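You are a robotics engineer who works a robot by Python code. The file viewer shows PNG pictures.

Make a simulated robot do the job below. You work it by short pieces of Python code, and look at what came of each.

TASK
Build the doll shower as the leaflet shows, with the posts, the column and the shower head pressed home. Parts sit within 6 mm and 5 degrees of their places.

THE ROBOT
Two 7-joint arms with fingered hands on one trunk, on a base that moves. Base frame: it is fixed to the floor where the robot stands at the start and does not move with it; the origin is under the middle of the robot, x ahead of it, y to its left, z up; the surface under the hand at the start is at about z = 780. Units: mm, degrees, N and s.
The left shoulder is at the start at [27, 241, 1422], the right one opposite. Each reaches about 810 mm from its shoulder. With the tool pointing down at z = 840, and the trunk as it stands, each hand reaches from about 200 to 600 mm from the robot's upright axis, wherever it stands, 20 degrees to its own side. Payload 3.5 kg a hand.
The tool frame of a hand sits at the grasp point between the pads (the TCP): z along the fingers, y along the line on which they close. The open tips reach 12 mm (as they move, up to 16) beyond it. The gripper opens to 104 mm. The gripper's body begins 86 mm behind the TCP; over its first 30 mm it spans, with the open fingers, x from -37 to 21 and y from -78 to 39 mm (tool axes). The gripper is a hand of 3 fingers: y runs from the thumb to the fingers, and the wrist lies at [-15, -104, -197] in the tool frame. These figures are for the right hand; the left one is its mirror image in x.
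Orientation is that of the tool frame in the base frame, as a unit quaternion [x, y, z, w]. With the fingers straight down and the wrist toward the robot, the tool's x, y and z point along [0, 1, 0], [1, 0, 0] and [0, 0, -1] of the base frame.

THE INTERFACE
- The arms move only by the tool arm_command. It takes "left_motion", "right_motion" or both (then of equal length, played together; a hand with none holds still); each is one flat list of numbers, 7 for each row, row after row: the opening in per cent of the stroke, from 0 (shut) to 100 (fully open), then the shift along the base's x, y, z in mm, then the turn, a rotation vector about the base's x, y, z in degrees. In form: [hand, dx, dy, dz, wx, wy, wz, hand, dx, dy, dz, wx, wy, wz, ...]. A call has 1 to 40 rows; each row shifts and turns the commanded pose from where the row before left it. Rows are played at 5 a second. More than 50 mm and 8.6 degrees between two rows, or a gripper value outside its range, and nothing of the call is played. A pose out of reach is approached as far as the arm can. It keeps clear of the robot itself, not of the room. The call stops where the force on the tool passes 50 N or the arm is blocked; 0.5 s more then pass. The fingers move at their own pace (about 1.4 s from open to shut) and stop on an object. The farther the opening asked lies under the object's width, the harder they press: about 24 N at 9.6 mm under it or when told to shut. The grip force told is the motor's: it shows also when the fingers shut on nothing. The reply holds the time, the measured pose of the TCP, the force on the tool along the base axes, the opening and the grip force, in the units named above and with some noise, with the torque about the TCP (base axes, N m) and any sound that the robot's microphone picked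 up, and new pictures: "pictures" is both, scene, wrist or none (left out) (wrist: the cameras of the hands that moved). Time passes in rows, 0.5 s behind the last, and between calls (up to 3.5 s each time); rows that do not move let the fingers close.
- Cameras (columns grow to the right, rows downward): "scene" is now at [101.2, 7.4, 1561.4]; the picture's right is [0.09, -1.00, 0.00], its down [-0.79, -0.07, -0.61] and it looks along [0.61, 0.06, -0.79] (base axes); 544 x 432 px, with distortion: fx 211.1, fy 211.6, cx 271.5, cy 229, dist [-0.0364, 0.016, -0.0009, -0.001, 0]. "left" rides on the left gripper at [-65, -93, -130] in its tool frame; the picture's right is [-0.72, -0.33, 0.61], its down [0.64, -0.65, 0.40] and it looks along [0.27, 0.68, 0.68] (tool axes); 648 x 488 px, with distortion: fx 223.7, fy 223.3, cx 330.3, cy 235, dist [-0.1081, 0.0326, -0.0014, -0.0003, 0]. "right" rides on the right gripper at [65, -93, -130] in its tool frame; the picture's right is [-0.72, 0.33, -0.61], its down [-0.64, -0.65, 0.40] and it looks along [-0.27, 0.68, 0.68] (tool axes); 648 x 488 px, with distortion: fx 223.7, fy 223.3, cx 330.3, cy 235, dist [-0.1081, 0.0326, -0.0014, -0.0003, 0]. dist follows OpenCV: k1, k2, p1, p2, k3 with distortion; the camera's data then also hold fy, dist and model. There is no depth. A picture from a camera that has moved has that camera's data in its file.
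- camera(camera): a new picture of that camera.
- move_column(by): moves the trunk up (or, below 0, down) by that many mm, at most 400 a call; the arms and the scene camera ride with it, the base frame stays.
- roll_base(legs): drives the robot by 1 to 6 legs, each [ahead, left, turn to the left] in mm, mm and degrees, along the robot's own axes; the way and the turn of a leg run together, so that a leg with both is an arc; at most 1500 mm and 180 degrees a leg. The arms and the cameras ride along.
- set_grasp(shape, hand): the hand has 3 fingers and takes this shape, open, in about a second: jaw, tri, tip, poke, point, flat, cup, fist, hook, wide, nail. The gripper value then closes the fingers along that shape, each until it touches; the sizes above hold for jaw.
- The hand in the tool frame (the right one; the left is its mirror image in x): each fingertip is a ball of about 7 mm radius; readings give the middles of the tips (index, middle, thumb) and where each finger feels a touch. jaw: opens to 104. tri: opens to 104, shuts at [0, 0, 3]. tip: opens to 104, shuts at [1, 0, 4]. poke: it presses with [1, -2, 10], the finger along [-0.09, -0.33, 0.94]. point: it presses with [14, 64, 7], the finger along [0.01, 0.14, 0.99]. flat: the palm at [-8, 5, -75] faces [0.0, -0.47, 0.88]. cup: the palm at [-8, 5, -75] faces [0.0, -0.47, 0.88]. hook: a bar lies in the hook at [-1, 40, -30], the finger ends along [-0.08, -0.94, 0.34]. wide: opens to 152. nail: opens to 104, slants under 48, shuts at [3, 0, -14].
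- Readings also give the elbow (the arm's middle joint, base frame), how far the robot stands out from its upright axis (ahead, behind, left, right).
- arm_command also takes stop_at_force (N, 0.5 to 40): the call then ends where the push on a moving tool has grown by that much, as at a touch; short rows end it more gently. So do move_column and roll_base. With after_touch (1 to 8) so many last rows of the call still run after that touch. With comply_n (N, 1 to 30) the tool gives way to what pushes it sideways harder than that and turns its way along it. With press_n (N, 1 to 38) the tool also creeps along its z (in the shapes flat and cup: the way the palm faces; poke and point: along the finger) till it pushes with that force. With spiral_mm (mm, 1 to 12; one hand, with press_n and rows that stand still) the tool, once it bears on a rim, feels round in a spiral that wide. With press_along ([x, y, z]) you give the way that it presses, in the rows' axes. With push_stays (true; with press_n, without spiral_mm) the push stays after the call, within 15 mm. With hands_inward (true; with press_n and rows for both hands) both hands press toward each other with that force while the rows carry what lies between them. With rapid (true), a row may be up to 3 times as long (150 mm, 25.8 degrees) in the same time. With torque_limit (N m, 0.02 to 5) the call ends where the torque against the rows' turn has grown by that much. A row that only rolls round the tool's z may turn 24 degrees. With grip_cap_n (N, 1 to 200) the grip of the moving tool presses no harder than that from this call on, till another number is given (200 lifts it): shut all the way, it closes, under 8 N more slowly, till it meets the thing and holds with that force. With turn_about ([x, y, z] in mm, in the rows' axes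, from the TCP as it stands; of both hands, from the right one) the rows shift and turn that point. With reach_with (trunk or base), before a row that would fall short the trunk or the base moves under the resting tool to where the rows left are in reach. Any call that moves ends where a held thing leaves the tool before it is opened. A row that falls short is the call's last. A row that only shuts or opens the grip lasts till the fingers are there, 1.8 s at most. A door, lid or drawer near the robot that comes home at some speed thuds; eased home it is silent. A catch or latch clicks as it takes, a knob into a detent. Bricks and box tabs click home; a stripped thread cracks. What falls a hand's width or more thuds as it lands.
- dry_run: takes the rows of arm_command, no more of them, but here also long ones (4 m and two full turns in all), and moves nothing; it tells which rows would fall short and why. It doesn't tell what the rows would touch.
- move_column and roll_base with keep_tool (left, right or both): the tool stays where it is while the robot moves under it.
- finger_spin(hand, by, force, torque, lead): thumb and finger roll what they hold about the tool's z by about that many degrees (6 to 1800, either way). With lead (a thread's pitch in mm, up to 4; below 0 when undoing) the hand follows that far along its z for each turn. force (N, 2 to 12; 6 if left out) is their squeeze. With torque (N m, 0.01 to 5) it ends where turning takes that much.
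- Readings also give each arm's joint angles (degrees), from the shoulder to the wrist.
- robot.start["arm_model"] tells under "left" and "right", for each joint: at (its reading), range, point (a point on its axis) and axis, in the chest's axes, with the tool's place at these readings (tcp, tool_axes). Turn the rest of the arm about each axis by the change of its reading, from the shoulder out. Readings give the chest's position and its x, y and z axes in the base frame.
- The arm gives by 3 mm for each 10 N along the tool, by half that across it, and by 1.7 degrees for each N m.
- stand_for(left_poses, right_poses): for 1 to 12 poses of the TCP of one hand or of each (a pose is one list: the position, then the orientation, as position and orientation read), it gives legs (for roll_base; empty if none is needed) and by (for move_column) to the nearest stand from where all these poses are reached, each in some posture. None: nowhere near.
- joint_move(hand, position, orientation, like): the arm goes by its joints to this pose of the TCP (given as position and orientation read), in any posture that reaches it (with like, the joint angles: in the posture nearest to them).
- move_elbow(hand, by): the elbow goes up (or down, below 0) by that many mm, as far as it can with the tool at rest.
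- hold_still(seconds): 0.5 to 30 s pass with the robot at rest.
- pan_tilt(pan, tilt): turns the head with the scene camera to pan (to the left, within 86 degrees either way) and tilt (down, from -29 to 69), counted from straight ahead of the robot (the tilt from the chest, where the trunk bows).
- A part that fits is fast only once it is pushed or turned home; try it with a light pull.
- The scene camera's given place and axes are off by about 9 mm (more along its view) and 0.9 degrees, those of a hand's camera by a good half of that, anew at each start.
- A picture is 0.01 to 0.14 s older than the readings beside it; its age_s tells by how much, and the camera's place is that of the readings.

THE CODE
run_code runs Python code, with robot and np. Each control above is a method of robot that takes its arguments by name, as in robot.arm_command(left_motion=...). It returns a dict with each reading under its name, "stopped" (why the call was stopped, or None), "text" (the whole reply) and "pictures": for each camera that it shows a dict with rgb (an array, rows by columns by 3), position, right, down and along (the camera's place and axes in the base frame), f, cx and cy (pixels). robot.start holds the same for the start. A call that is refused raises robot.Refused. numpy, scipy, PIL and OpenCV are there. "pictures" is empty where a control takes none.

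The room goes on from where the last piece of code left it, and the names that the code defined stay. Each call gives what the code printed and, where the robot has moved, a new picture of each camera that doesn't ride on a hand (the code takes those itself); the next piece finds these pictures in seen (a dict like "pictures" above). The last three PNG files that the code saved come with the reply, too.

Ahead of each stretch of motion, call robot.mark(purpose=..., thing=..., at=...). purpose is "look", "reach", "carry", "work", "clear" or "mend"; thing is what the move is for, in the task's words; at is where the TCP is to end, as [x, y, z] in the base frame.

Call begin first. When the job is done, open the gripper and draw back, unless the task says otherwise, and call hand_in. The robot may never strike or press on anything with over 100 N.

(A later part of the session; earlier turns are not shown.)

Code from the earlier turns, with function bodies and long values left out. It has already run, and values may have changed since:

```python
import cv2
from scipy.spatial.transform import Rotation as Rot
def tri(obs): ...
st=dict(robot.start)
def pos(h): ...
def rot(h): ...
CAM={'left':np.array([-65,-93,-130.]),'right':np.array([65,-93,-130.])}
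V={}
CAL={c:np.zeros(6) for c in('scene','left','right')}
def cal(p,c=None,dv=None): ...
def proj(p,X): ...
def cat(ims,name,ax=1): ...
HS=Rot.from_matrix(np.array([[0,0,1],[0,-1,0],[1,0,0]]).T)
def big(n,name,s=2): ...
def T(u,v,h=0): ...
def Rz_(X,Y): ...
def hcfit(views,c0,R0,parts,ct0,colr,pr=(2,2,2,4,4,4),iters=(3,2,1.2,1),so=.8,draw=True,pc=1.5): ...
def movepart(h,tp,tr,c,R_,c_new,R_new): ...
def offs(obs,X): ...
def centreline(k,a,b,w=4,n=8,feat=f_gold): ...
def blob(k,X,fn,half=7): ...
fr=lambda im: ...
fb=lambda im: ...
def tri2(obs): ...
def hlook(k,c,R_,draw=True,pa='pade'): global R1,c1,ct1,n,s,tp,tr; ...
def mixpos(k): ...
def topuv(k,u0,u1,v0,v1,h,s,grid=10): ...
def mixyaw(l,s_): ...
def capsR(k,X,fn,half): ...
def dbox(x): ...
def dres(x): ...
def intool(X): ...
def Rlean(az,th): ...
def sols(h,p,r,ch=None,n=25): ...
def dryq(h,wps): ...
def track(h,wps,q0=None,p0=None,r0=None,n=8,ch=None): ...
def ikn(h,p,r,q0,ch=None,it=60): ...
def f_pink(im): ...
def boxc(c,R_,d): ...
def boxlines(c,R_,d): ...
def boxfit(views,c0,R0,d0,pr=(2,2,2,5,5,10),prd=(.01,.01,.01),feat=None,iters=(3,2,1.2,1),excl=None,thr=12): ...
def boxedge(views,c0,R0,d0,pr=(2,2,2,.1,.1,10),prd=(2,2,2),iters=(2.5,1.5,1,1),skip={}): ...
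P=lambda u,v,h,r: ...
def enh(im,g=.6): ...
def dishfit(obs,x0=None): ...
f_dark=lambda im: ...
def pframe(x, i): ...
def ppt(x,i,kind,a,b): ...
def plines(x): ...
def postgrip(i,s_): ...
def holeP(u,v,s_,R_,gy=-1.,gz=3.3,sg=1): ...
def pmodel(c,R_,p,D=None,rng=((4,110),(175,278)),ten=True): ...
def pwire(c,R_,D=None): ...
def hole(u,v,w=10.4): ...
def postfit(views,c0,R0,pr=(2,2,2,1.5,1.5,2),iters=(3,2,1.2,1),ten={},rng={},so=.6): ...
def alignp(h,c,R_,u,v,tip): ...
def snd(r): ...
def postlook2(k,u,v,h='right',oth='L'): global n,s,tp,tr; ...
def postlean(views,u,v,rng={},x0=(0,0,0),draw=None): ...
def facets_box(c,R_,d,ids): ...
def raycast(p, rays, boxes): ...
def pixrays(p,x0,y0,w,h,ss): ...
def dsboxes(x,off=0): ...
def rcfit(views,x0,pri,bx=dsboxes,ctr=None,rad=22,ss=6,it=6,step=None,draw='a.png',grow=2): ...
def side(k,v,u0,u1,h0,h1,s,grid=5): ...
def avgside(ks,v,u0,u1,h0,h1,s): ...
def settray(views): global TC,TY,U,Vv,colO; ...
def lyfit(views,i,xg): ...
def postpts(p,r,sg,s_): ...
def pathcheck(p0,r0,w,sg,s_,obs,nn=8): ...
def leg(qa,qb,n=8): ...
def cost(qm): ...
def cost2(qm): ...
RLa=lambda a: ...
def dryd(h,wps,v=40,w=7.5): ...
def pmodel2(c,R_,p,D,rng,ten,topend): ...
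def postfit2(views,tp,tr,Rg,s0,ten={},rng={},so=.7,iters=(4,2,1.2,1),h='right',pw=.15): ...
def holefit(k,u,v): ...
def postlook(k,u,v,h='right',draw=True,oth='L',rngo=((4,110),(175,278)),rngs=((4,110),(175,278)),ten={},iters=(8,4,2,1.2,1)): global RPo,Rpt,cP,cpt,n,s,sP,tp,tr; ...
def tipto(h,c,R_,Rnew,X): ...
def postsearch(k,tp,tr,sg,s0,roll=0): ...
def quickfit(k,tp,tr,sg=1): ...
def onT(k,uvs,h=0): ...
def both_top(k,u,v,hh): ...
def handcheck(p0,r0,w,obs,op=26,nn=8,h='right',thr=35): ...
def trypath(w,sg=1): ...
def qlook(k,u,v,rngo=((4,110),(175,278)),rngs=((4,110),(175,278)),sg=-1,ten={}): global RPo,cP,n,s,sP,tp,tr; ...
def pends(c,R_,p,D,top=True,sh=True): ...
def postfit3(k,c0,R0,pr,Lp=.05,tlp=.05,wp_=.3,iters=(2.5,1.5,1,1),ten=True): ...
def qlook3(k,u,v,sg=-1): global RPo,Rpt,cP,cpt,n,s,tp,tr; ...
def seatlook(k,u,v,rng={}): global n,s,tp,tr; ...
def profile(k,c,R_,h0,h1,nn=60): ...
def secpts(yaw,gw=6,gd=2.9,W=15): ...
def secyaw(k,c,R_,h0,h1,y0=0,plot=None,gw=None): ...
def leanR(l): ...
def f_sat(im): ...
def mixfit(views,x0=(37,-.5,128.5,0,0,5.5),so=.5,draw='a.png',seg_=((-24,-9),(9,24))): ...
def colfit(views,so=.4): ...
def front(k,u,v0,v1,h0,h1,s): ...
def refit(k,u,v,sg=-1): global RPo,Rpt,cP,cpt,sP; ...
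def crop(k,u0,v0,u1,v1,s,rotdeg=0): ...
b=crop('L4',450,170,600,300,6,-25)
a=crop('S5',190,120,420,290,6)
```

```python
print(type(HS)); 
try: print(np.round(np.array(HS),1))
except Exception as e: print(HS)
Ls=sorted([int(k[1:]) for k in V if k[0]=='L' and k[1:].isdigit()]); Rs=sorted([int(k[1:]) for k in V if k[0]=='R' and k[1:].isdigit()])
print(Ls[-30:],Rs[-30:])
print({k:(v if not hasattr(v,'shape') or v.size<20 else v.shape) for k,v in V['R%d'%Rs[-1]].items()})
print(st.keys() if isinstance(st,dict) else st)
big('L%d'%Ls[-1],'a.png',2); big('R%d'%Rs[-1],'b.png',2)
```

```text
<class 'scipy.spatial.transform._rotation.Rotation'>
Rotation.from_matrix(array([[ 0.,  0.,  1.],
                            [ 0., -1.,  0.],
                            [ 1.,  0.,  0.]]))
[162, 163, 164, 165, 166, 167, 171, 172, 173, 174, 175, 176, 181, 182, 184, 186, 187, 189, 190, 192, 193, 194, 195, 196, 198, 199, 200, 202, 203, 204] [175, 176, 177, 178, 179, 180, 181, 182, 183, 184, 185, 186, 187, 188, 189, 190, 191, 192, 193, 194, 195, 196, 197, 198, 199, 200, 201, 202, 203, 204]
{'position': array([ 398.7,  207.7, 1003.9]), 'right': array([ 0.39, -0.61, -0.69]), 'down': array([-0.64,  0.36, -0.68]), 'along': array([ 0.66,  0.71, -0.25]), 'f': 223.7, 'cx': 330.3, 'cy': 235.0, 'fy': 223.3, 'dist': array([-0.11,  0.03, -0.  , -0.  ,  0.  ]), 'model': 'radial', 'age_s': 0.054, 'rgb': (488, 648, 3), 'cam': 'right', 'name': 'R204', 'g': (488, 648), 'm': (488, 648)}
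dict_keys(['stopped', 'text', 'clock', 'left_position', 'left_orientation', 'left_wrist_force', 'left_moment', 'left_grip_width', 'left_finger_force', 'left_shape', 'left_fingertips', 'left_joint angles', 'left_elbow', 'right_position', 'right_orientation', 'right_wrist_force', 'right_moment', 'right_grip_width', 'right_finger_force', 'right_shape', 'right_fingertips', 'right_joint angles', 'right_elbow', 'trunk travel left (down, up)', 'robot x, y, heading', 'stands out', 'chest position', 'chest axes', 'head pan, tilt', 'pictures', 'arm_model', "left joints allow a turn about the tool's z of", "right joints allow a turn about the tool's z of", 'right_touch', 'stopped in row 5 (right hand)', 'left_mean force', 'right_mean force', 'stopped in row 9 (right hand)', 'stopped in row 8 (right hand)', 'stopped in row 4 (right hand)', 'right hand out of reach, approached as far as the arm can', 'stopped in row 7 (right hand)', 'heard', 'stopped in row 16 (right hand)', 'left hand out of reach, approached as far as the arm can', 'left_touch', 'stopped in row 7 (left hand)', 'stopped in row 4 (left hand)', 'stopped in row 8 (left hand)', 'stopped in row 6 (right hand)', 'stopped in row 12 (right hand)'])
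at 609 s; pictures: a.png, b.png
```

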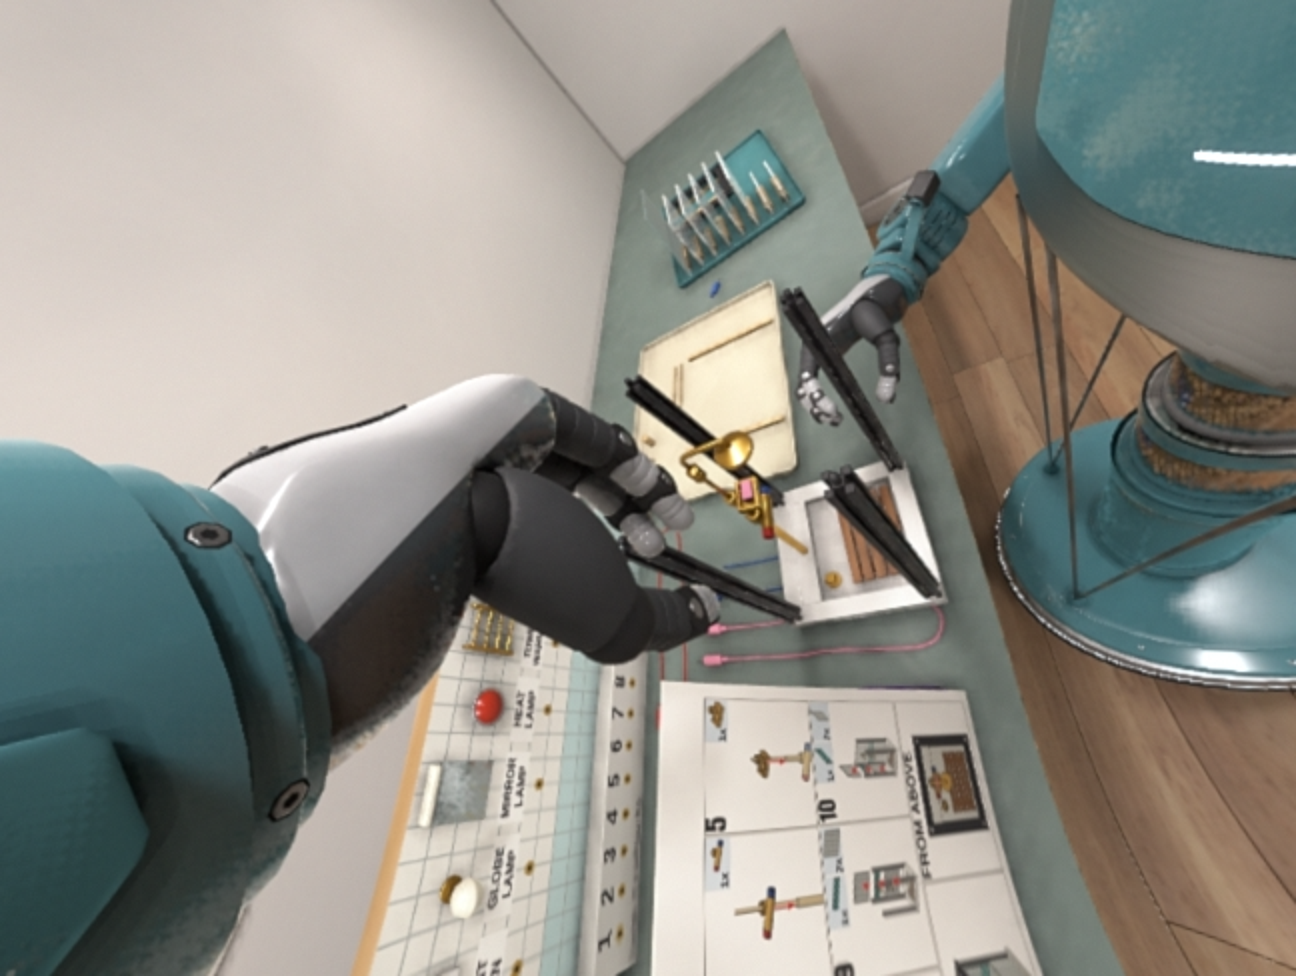

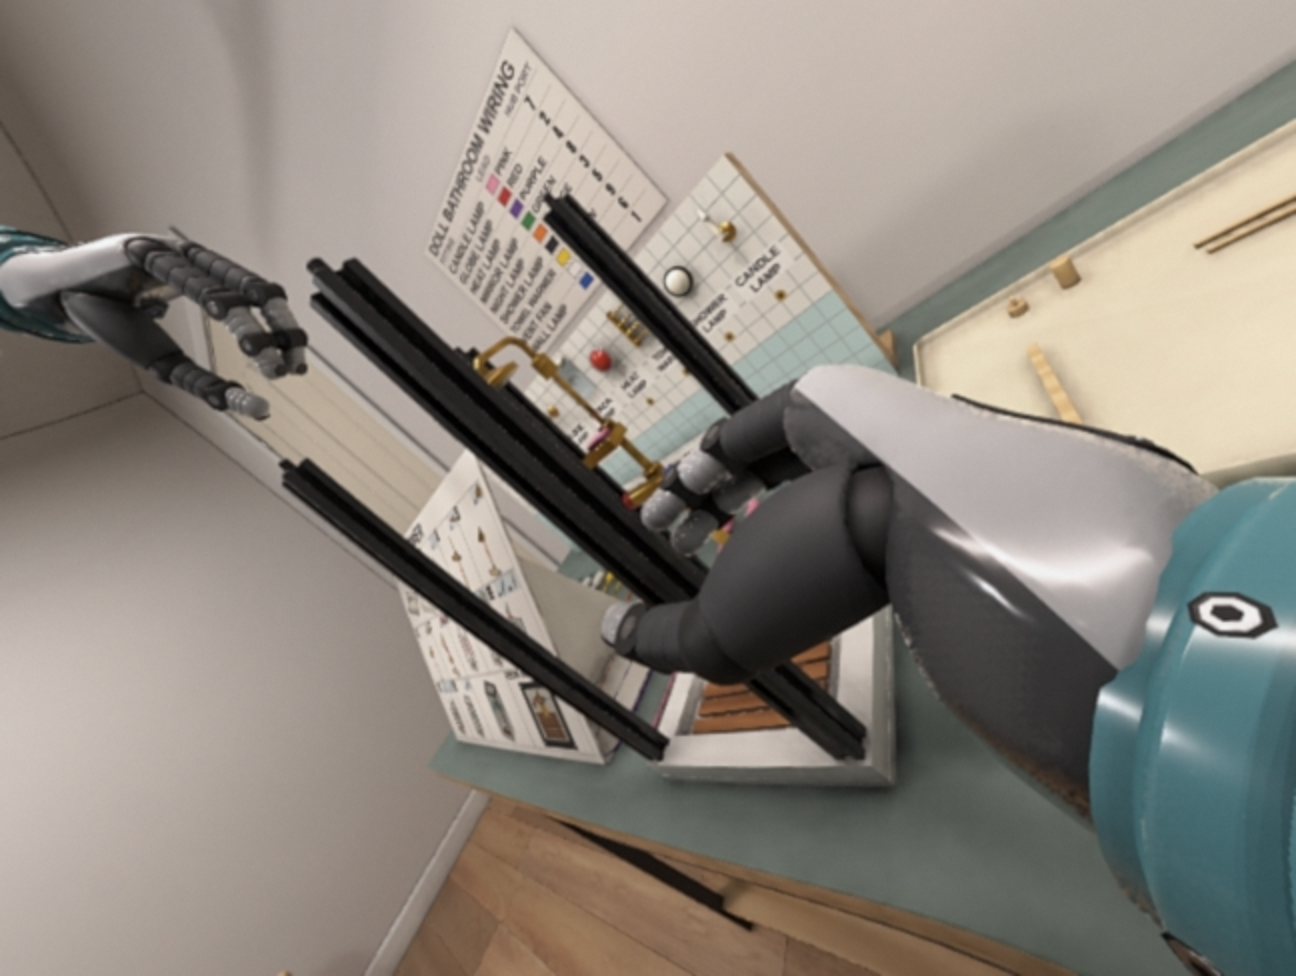

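```python
print(CAL); print(CAM)
def toolof(k):
    p=V[k]; h=p['cam']
    sg=1 if h=='right' else -1
    Rcb=np.array([p['right'],p['down'],p['along']]).T
    Rct=np.array([[-0.72,0.33*sg,-0.61*sg],[-0.64*sg,-0.65,0.40],[-0.27*sg,0.68,0.68]]).T
    return Rcb,Rct
# exact cam-in-tool from the current state
r=robot.camera(camera='right'); pc=r['pictures']['right']
print(r['text'][:1500])
```

```text
{'scene': array([ 1.38, -2.81,  8.21,  0.78,  1.08, -0.54]), 'left': array([-3.08, -3.2 , -6.95, -0.16,  0.13,  0.21]), 'right': array([ 0.54, -2.51,  2.86, -0.11, -0.31,  0.46])}
{'left': array([ -65.,  -93., -130.]), 'right': array([  65.,  -93., -130.])}
taken
at 609 s; pictures: none, as the robot has not moved
```

```python
Rcb=np.array([pc['right'],pc['down'],pc['along']]).T
RCT={'right':rot('right').inv().as_matrix()@Rcb}
pl=robot.camera(camera='left')['pictures']['left']
RCT['left']=rot('left').inv().as_matrix()@np.array([pl['right'],pl['down'],pl['along']]).T
print(np.round(RCT['right'],3),np.round(RCT['left'],3), pc['position'], rot('right').inv().apply(np.array(pc['position'])-pos('right')))
def toolof(k):
    p=V[k]; h=p['cam']
    Rcb=np.array([p['right'],p['down'],p['along']]).T
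    R_=Rot.from_matrix(Rcb@np.linalg.inv(RCT[h]))
    return np.array(p['position'])-R_.apply(CAM[h]),R_
print(toolof('R204')[0],pos('right'))
def toolrect(k,kt,x=0,s=4,yr=(-90,70),zr=(-130,25)):
    tp,tr=toolof(kt)
    ys=np.arange(yr[0],yr[1],1/s); zs=np.arange(zr[0],zr[1],1/s)
    Y,Z=np.meshgrid(ys,zs)
    P=tp+tr.apply(np.stack([np.full(Y.size,x),Y.ravel(),Z.ravel()],1))
    uv=proj(cal(k),P).reshape(Y.shape+(2,)).astype(np.float32)
    im=cv2.remap(V[k]['rgb'],uv[...,0],uv[...,1],cv2.INTER_CUBIC)
    im=enh(im,0.6).copy()
    for y in range(yr[0],yr[1],10):
        for z in range(zr[0],zr[1],10):
            cv2.circle(im,(int((y-yr[0])*s),int((z-zr[0])*s)),2 if (y==0 or z==0) else 1,(255,0,0) if (y==0 or z==0) else (255,255,0),-1)
    d=tr.inv().apply(np.array(V[k]['position'])-tp)
    cv2.putText(im,k+' %s'%np.round(d),(5,15),0,0.5,(255,0,0),1)
    return im
for k in Ls:
    if 'R%d'%k in V and k>100:
        tp,tr=toolof('R%d'%k); d=tr.inv().apply(np.array(V['L%d'%k]['position'])-tp)
        print(k,np.round(d),end='; ')
```

```text
[[-0.72 -0.64 -0.27]
 [ 0.33 -0.65  0.68]
 [-0.61  0.4   0.68]] [[-0.72  0.64  0.27]
 [-0.33 -0.65  0.69]
 [ 0.61  0.41  0.68]] [ 398.7  207.7 1003.9] [  65.56  -93.68 -129.3 ]
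[488.5  341.08 941.29] [489.24 340.41 940.78]
101 [211. -47. 277.]; 102 [195. -48. 267.]; 103 [194. -28. 272.]; 104 [199. -11. 273.]; 105 [202. -15. 273.]; 106 [196. -14. 273.]; 107 [210. -74. 268.]; 108 [210. -74. 260.]; 109 [207. -72. 260.]; 110 [211. -73. 262.]; 111 [ 214. -143.  235.]; 112 [ 211. -143.  235.]; 113 [ 210. -104.  255.]; 114 [ 211. -107.  255.]; 115 [ 198. -106.  251.]; 116 [212. -98. 252.]; 117 [223. -96. 254.]; 118 [ 221. -105.  250.]; 119 [ 372. -157.  157.]; 120 [ 376. -164.  157.]; 121 [ 375. -166.  157.]; 131 [-220.  233. -270.]; 139 [-175.  183. -382.]; 140 [  43.  134. -531.]; 141 [ -51.  146. -529.]; 144 [ -48.  131. -533.]; 147 [-356.  266. -293.]; 149 [-359.  264. -337.]; 150 [-359.  264. -337.]; 151 [-193.  168. -267.]; 152 [-180.  163. -299.]; 153 [-182.  164. -298.]; 156 [ 468. -215. -429.]; 157 [ 463. -219. -474.]; 159 [ 327. -188.  258.]; 160 [ 342. -208.  236.]; 161 [ 346. -211.  231.]; 162 [ 349. -212.  229.]; 163 [ 358. -212.  234.]; 164 [ 358. -211.  232.]; 165 [ 356. -213.  230.]; 166 [ 359. -212.  231.]; 167 [ 564. -201. -186.]; 171 [-312.  111. -186.]; 172 [-323.  112. -185.]; 173 [-316.  137. -181.]; 174 [-309.  144. -173.]; 175 [-316.  131. -177.]; 176 [-316.  129. -180.]; 181 [-327.  135. -176.]; 182 [-336.  137. -174.]; 184 [-333.  135. -179.]; 186 [-330.  135. -178.]; 187 [ 436. -330. -475.]; 189 [329. -47. 113.]; 190 [333. -50. 104.]; 192 [353. -48. 107.]; 193 [351. -50. 103.]; 194 [350. -58.  99.]; 195 [350. -61.  97.]; 196 [ 457. -284. -472.]; 198 [328. -49. 254.]; 199 [335. -60. 249.]; 200 [338. -51. 247.]; 202 [357. -37. 253.]; 203 [359. -40. 246.]; 204 [356. -41. 247.];
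at 609 s; pictures: none, as the robot has not moved
```

```python
cat([toolrect('L189','R189'),toolrect('L194','R194'),toolrect('L175','R175')],'a.png')
cat([toolrect('L104','R104'),toolrect('L113','R113'),toolrect('L120','R120')],'b.png')
cat([toolrect('L204','R204'),toolrect('L203','R203'),toolrect('L186','R186')],'c.png')
```

```text
at 609 s; pictures: a.png, b.png, c.png
```

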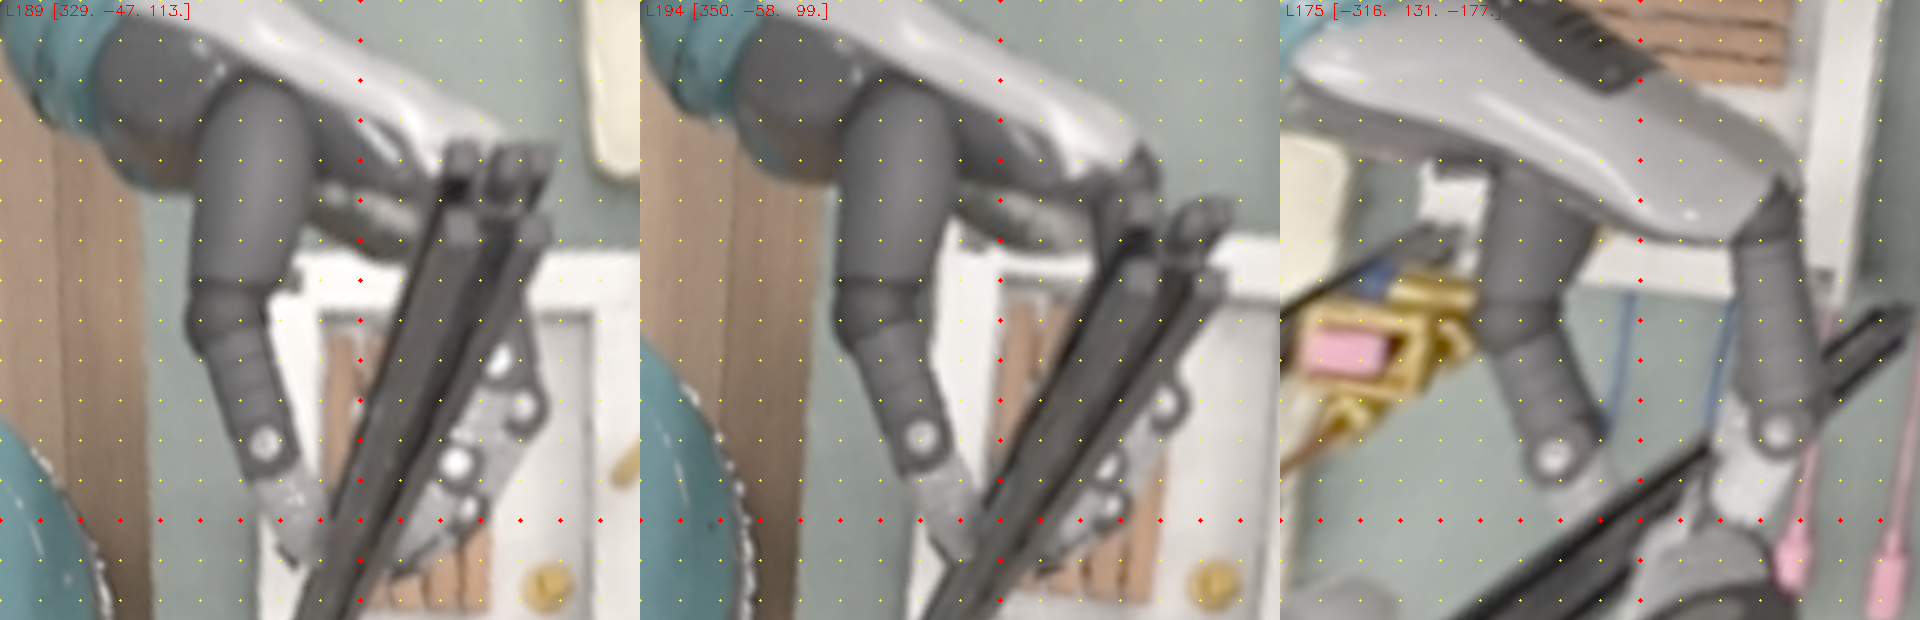

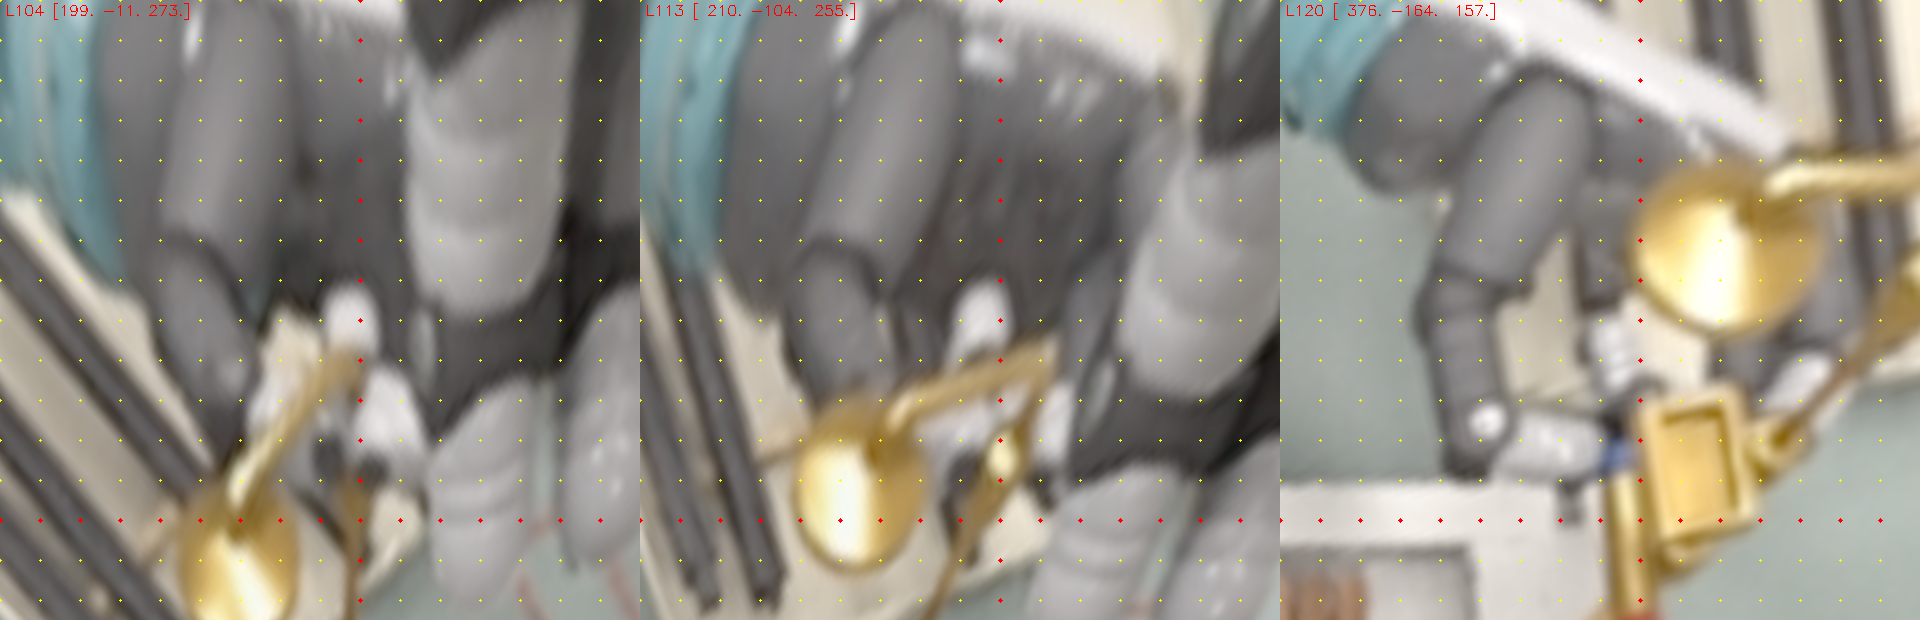

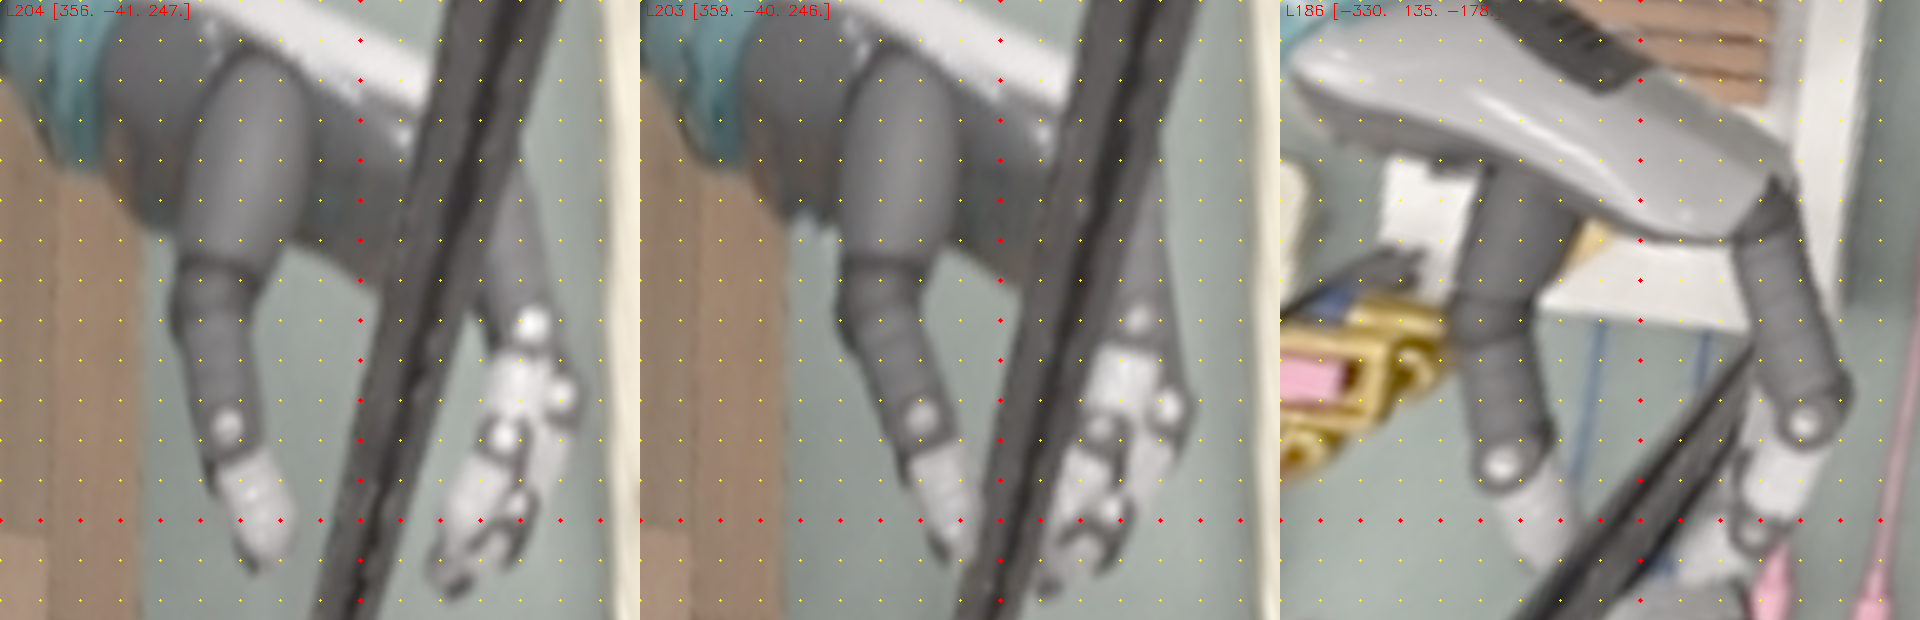

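```python
for k in ['R4','R5','R6','R7','R8','L14','L15','L16','L17','L18','R60','R125','R126']:
    print(k,np.round(V[k]['position']),np.round(V[k]['along'],2))
a=enh(crop('L16',420,110,648,230,8),0.8); cat([a],'a.png')
a=enh(crop('R6',130,90,330,240,9),0.8); cat([a],'b.png')
def zz(k,X,half,s): 
    uv=proj(cal(k),np.array([X]))[0]; return enh(crop(k,uv[0]-half,uv[1]-half,uv[0]+half,uv[1]+half,s),0.45)
cat([zz('L204',T(-72,72,283),22,14),zz('L204',T(-72,-72,283),22,14),zz('R204',T(-72,-72,283),22,14)],'c.png')
```

```text
R4 [ 541. -454. 1239.] [ 0.72 -0.15 -0.68]
R5 [ 540. -455. 1018.] [ 0.72 -0.15 -0.67]
R6 [ 550. -447.  931.] [ 0.72 -0.13 -0.68]
R7 [ 552. -450.  926.] [ 0.73 -0.12 -0.67]
R8 [ 552. -450.  943.] [ 0.72 -0.12 -0.68]
L14 [ 726.   41. 1001.] [ 0.59 -0.37 -0.72]
L15 [713.  13. 945.] [ 0.58 -0.37 -0.72]
L16 [714.  11. 940.] [ 0.58 -0.37 -0.72]
L17 [714.  11. 942.] [ 0.58 -0.37 -0.72]
L18 [712.  14. 957.] [ 0.58 -0.37 -0.72]
R60 [ 448. -180. 1037.] [ 0.71 -0.02 -0.7 ]
R125 [581.   8. 913.] [ 0.66 -0.2  -0.72]
R126 [580.   8. 927.] [ 0.66 -0.2  -0.72]
at 609 s; pictures: a.png, b.png, c.png
```

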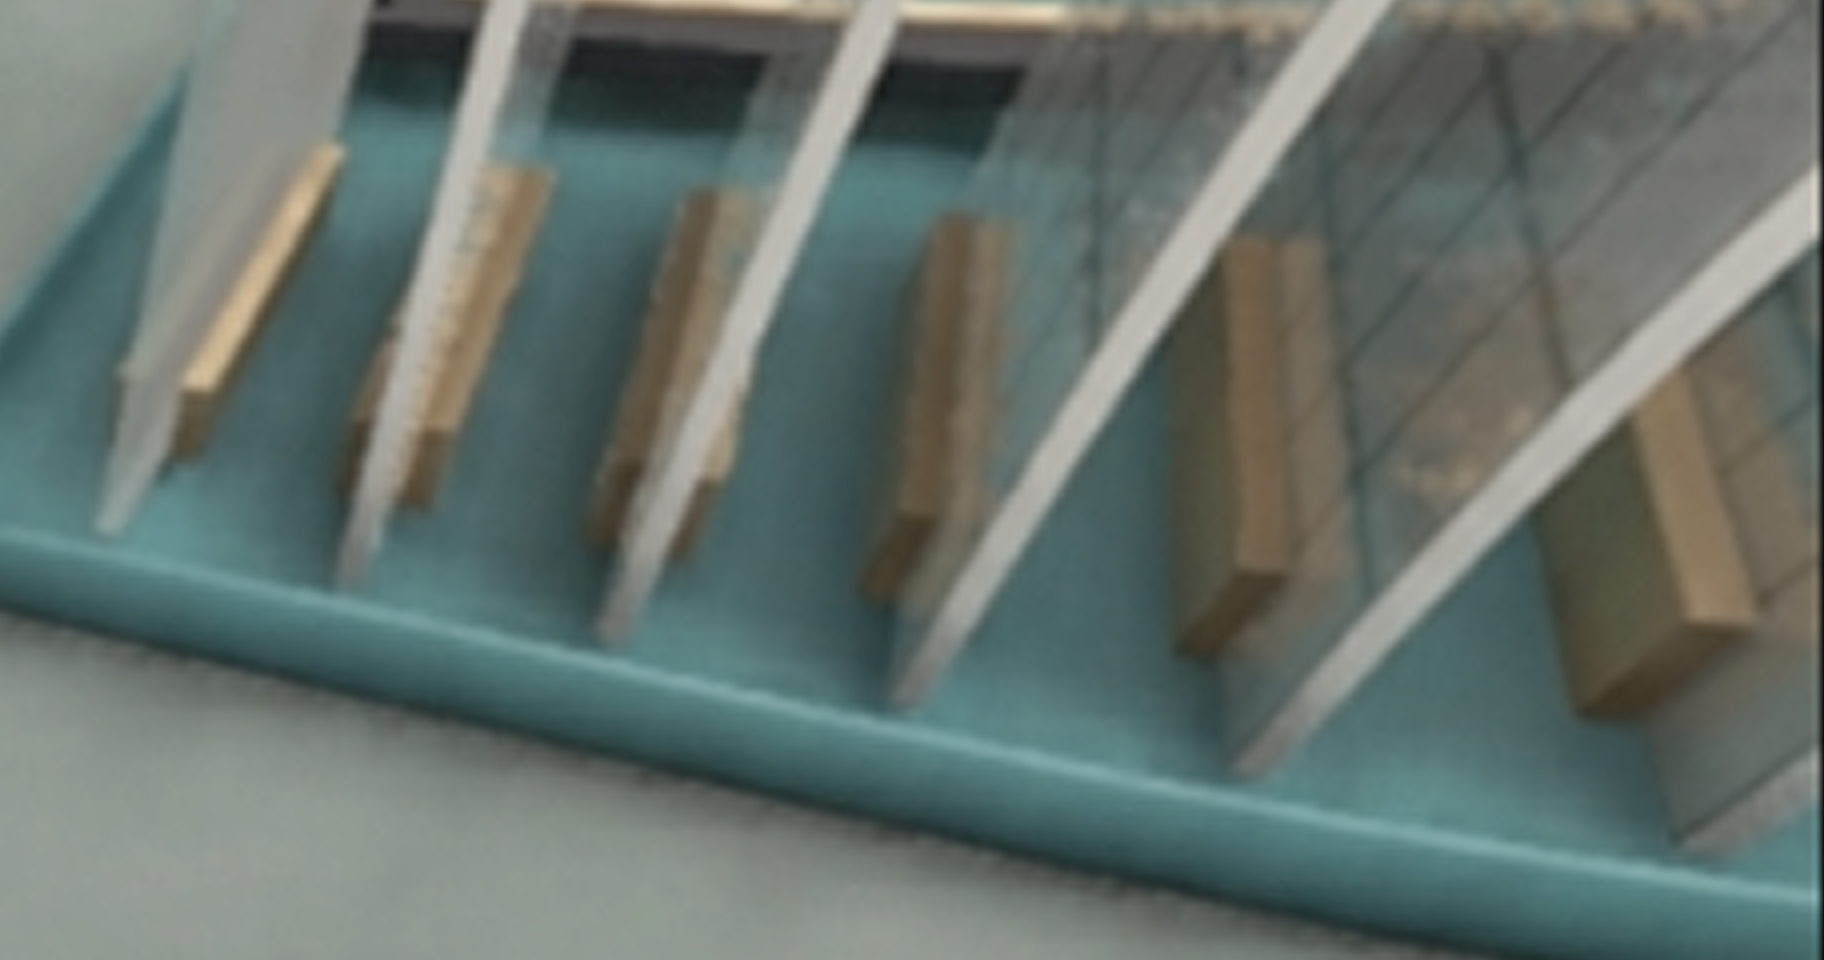

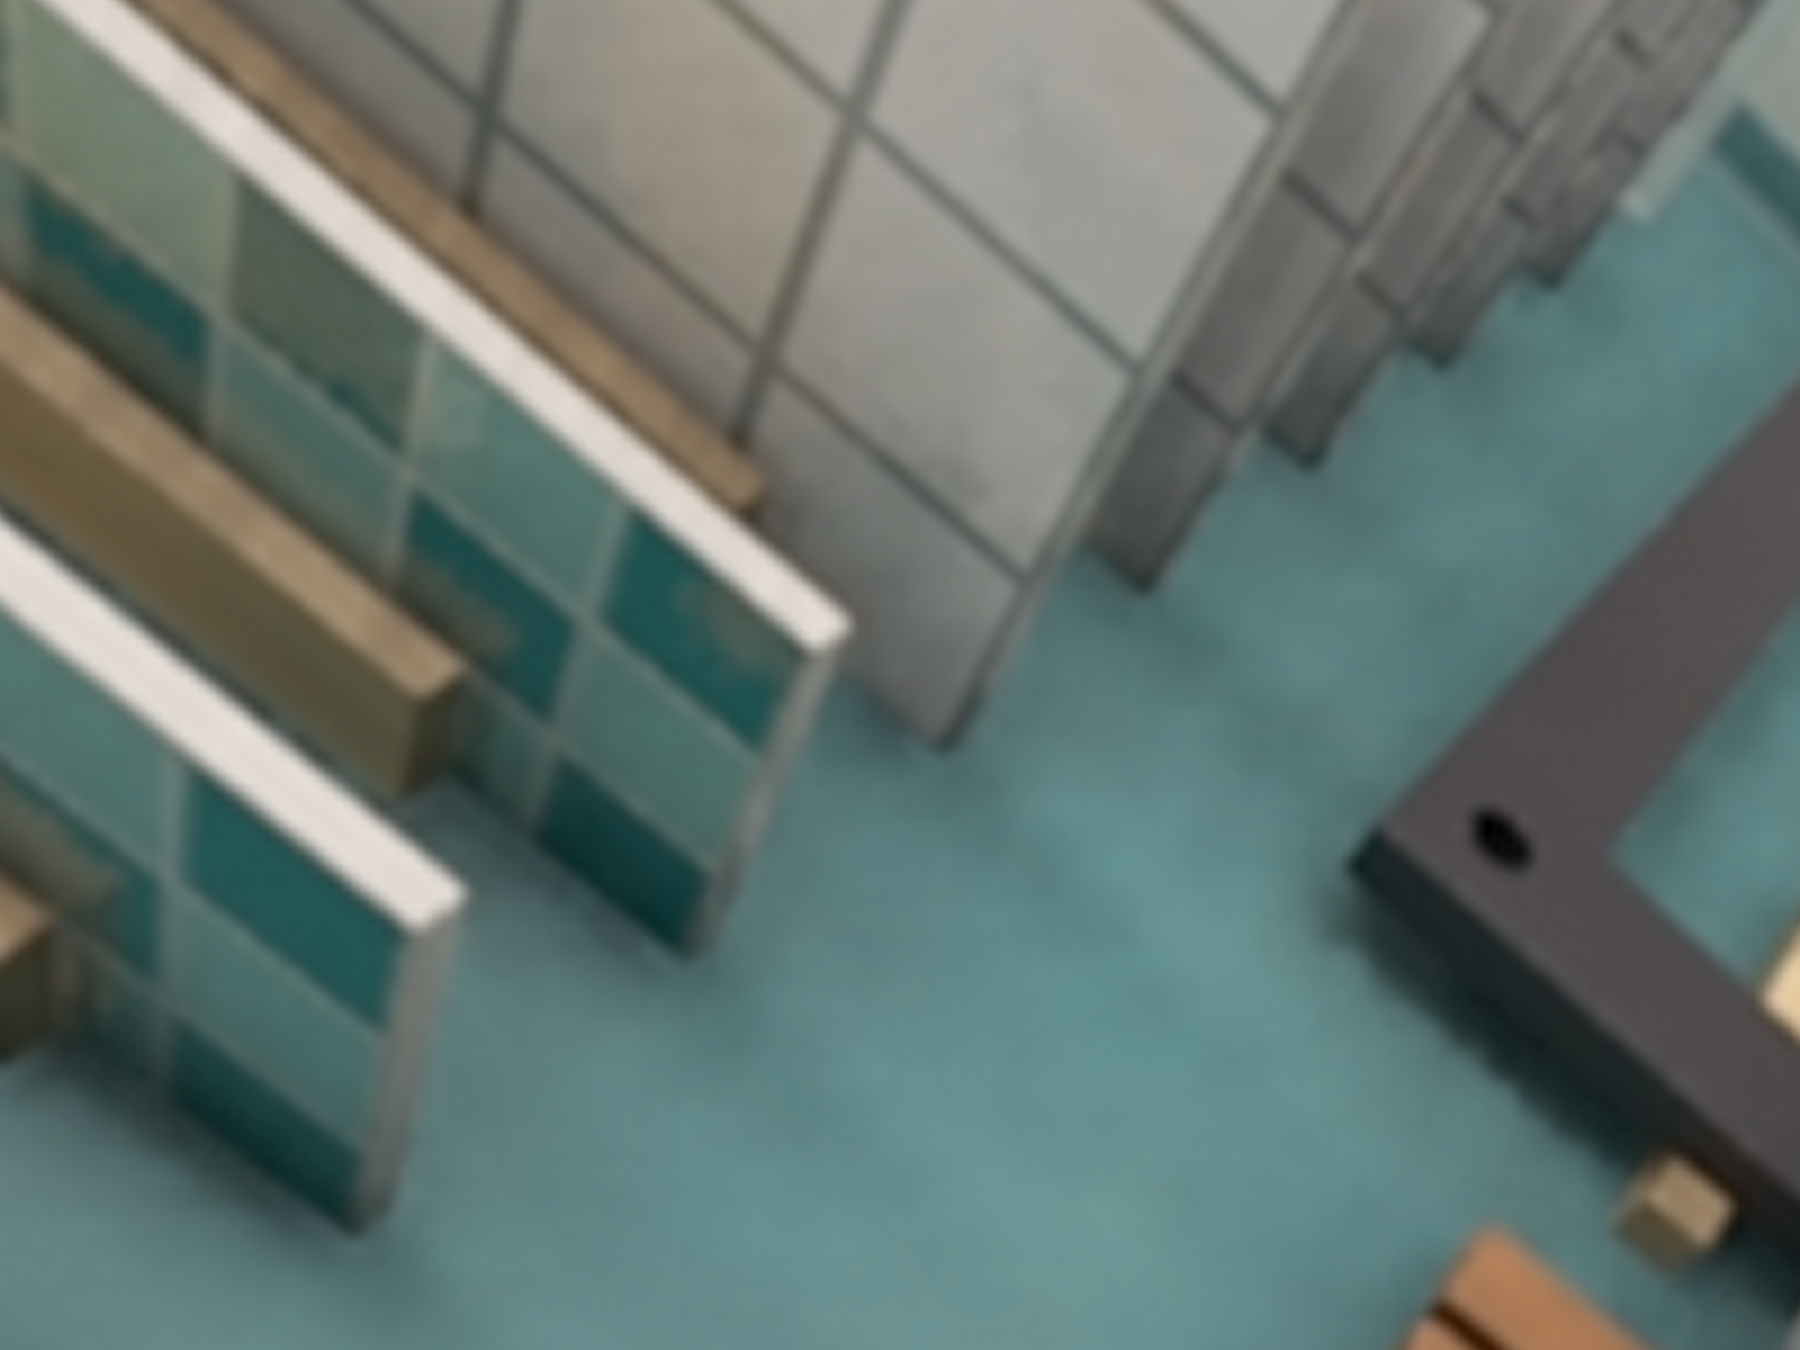

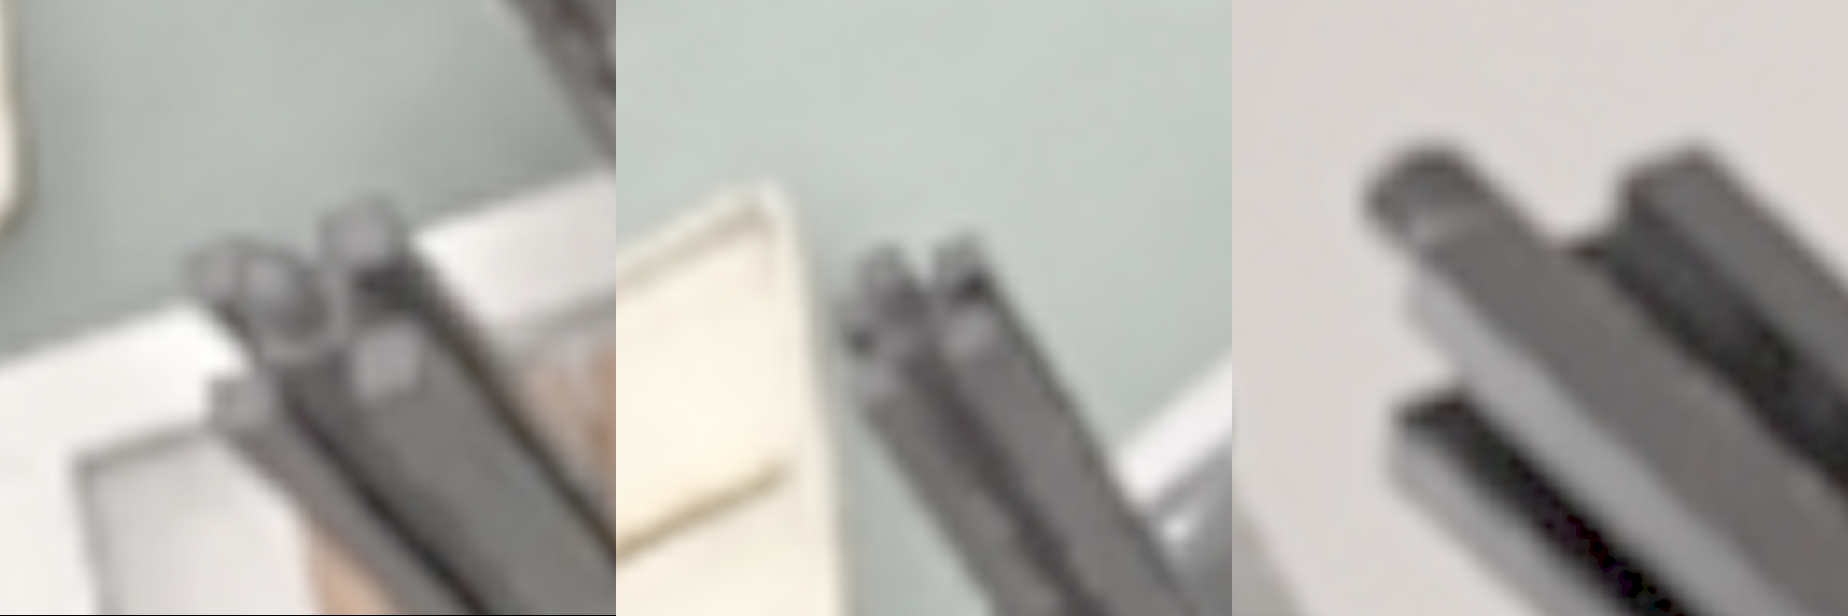

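```python
big('R5','a.png',2); big('L14','b.png',2); big('R4','c.png',2)
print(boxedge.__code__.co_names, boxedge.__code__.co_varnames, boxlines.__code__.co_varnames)
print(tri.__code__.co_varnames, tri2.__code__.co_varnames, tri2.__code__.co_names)
```

```text
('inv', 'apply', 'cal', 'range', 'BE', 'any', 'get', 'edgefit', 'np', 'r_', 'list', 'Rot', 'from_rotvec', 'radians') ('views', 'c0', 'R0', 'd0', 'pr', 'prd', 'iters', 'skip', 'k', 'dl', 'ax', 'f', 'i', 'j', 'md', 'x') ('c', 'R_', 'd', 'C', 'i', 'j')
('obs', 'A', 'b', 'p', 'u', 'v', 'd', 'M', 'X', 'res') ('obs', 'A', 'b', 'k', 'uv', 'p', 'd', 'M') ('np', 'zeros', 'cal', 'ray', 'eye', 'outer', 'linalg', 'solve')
at 609 s; pictures: a.png, b.png, c.png
```

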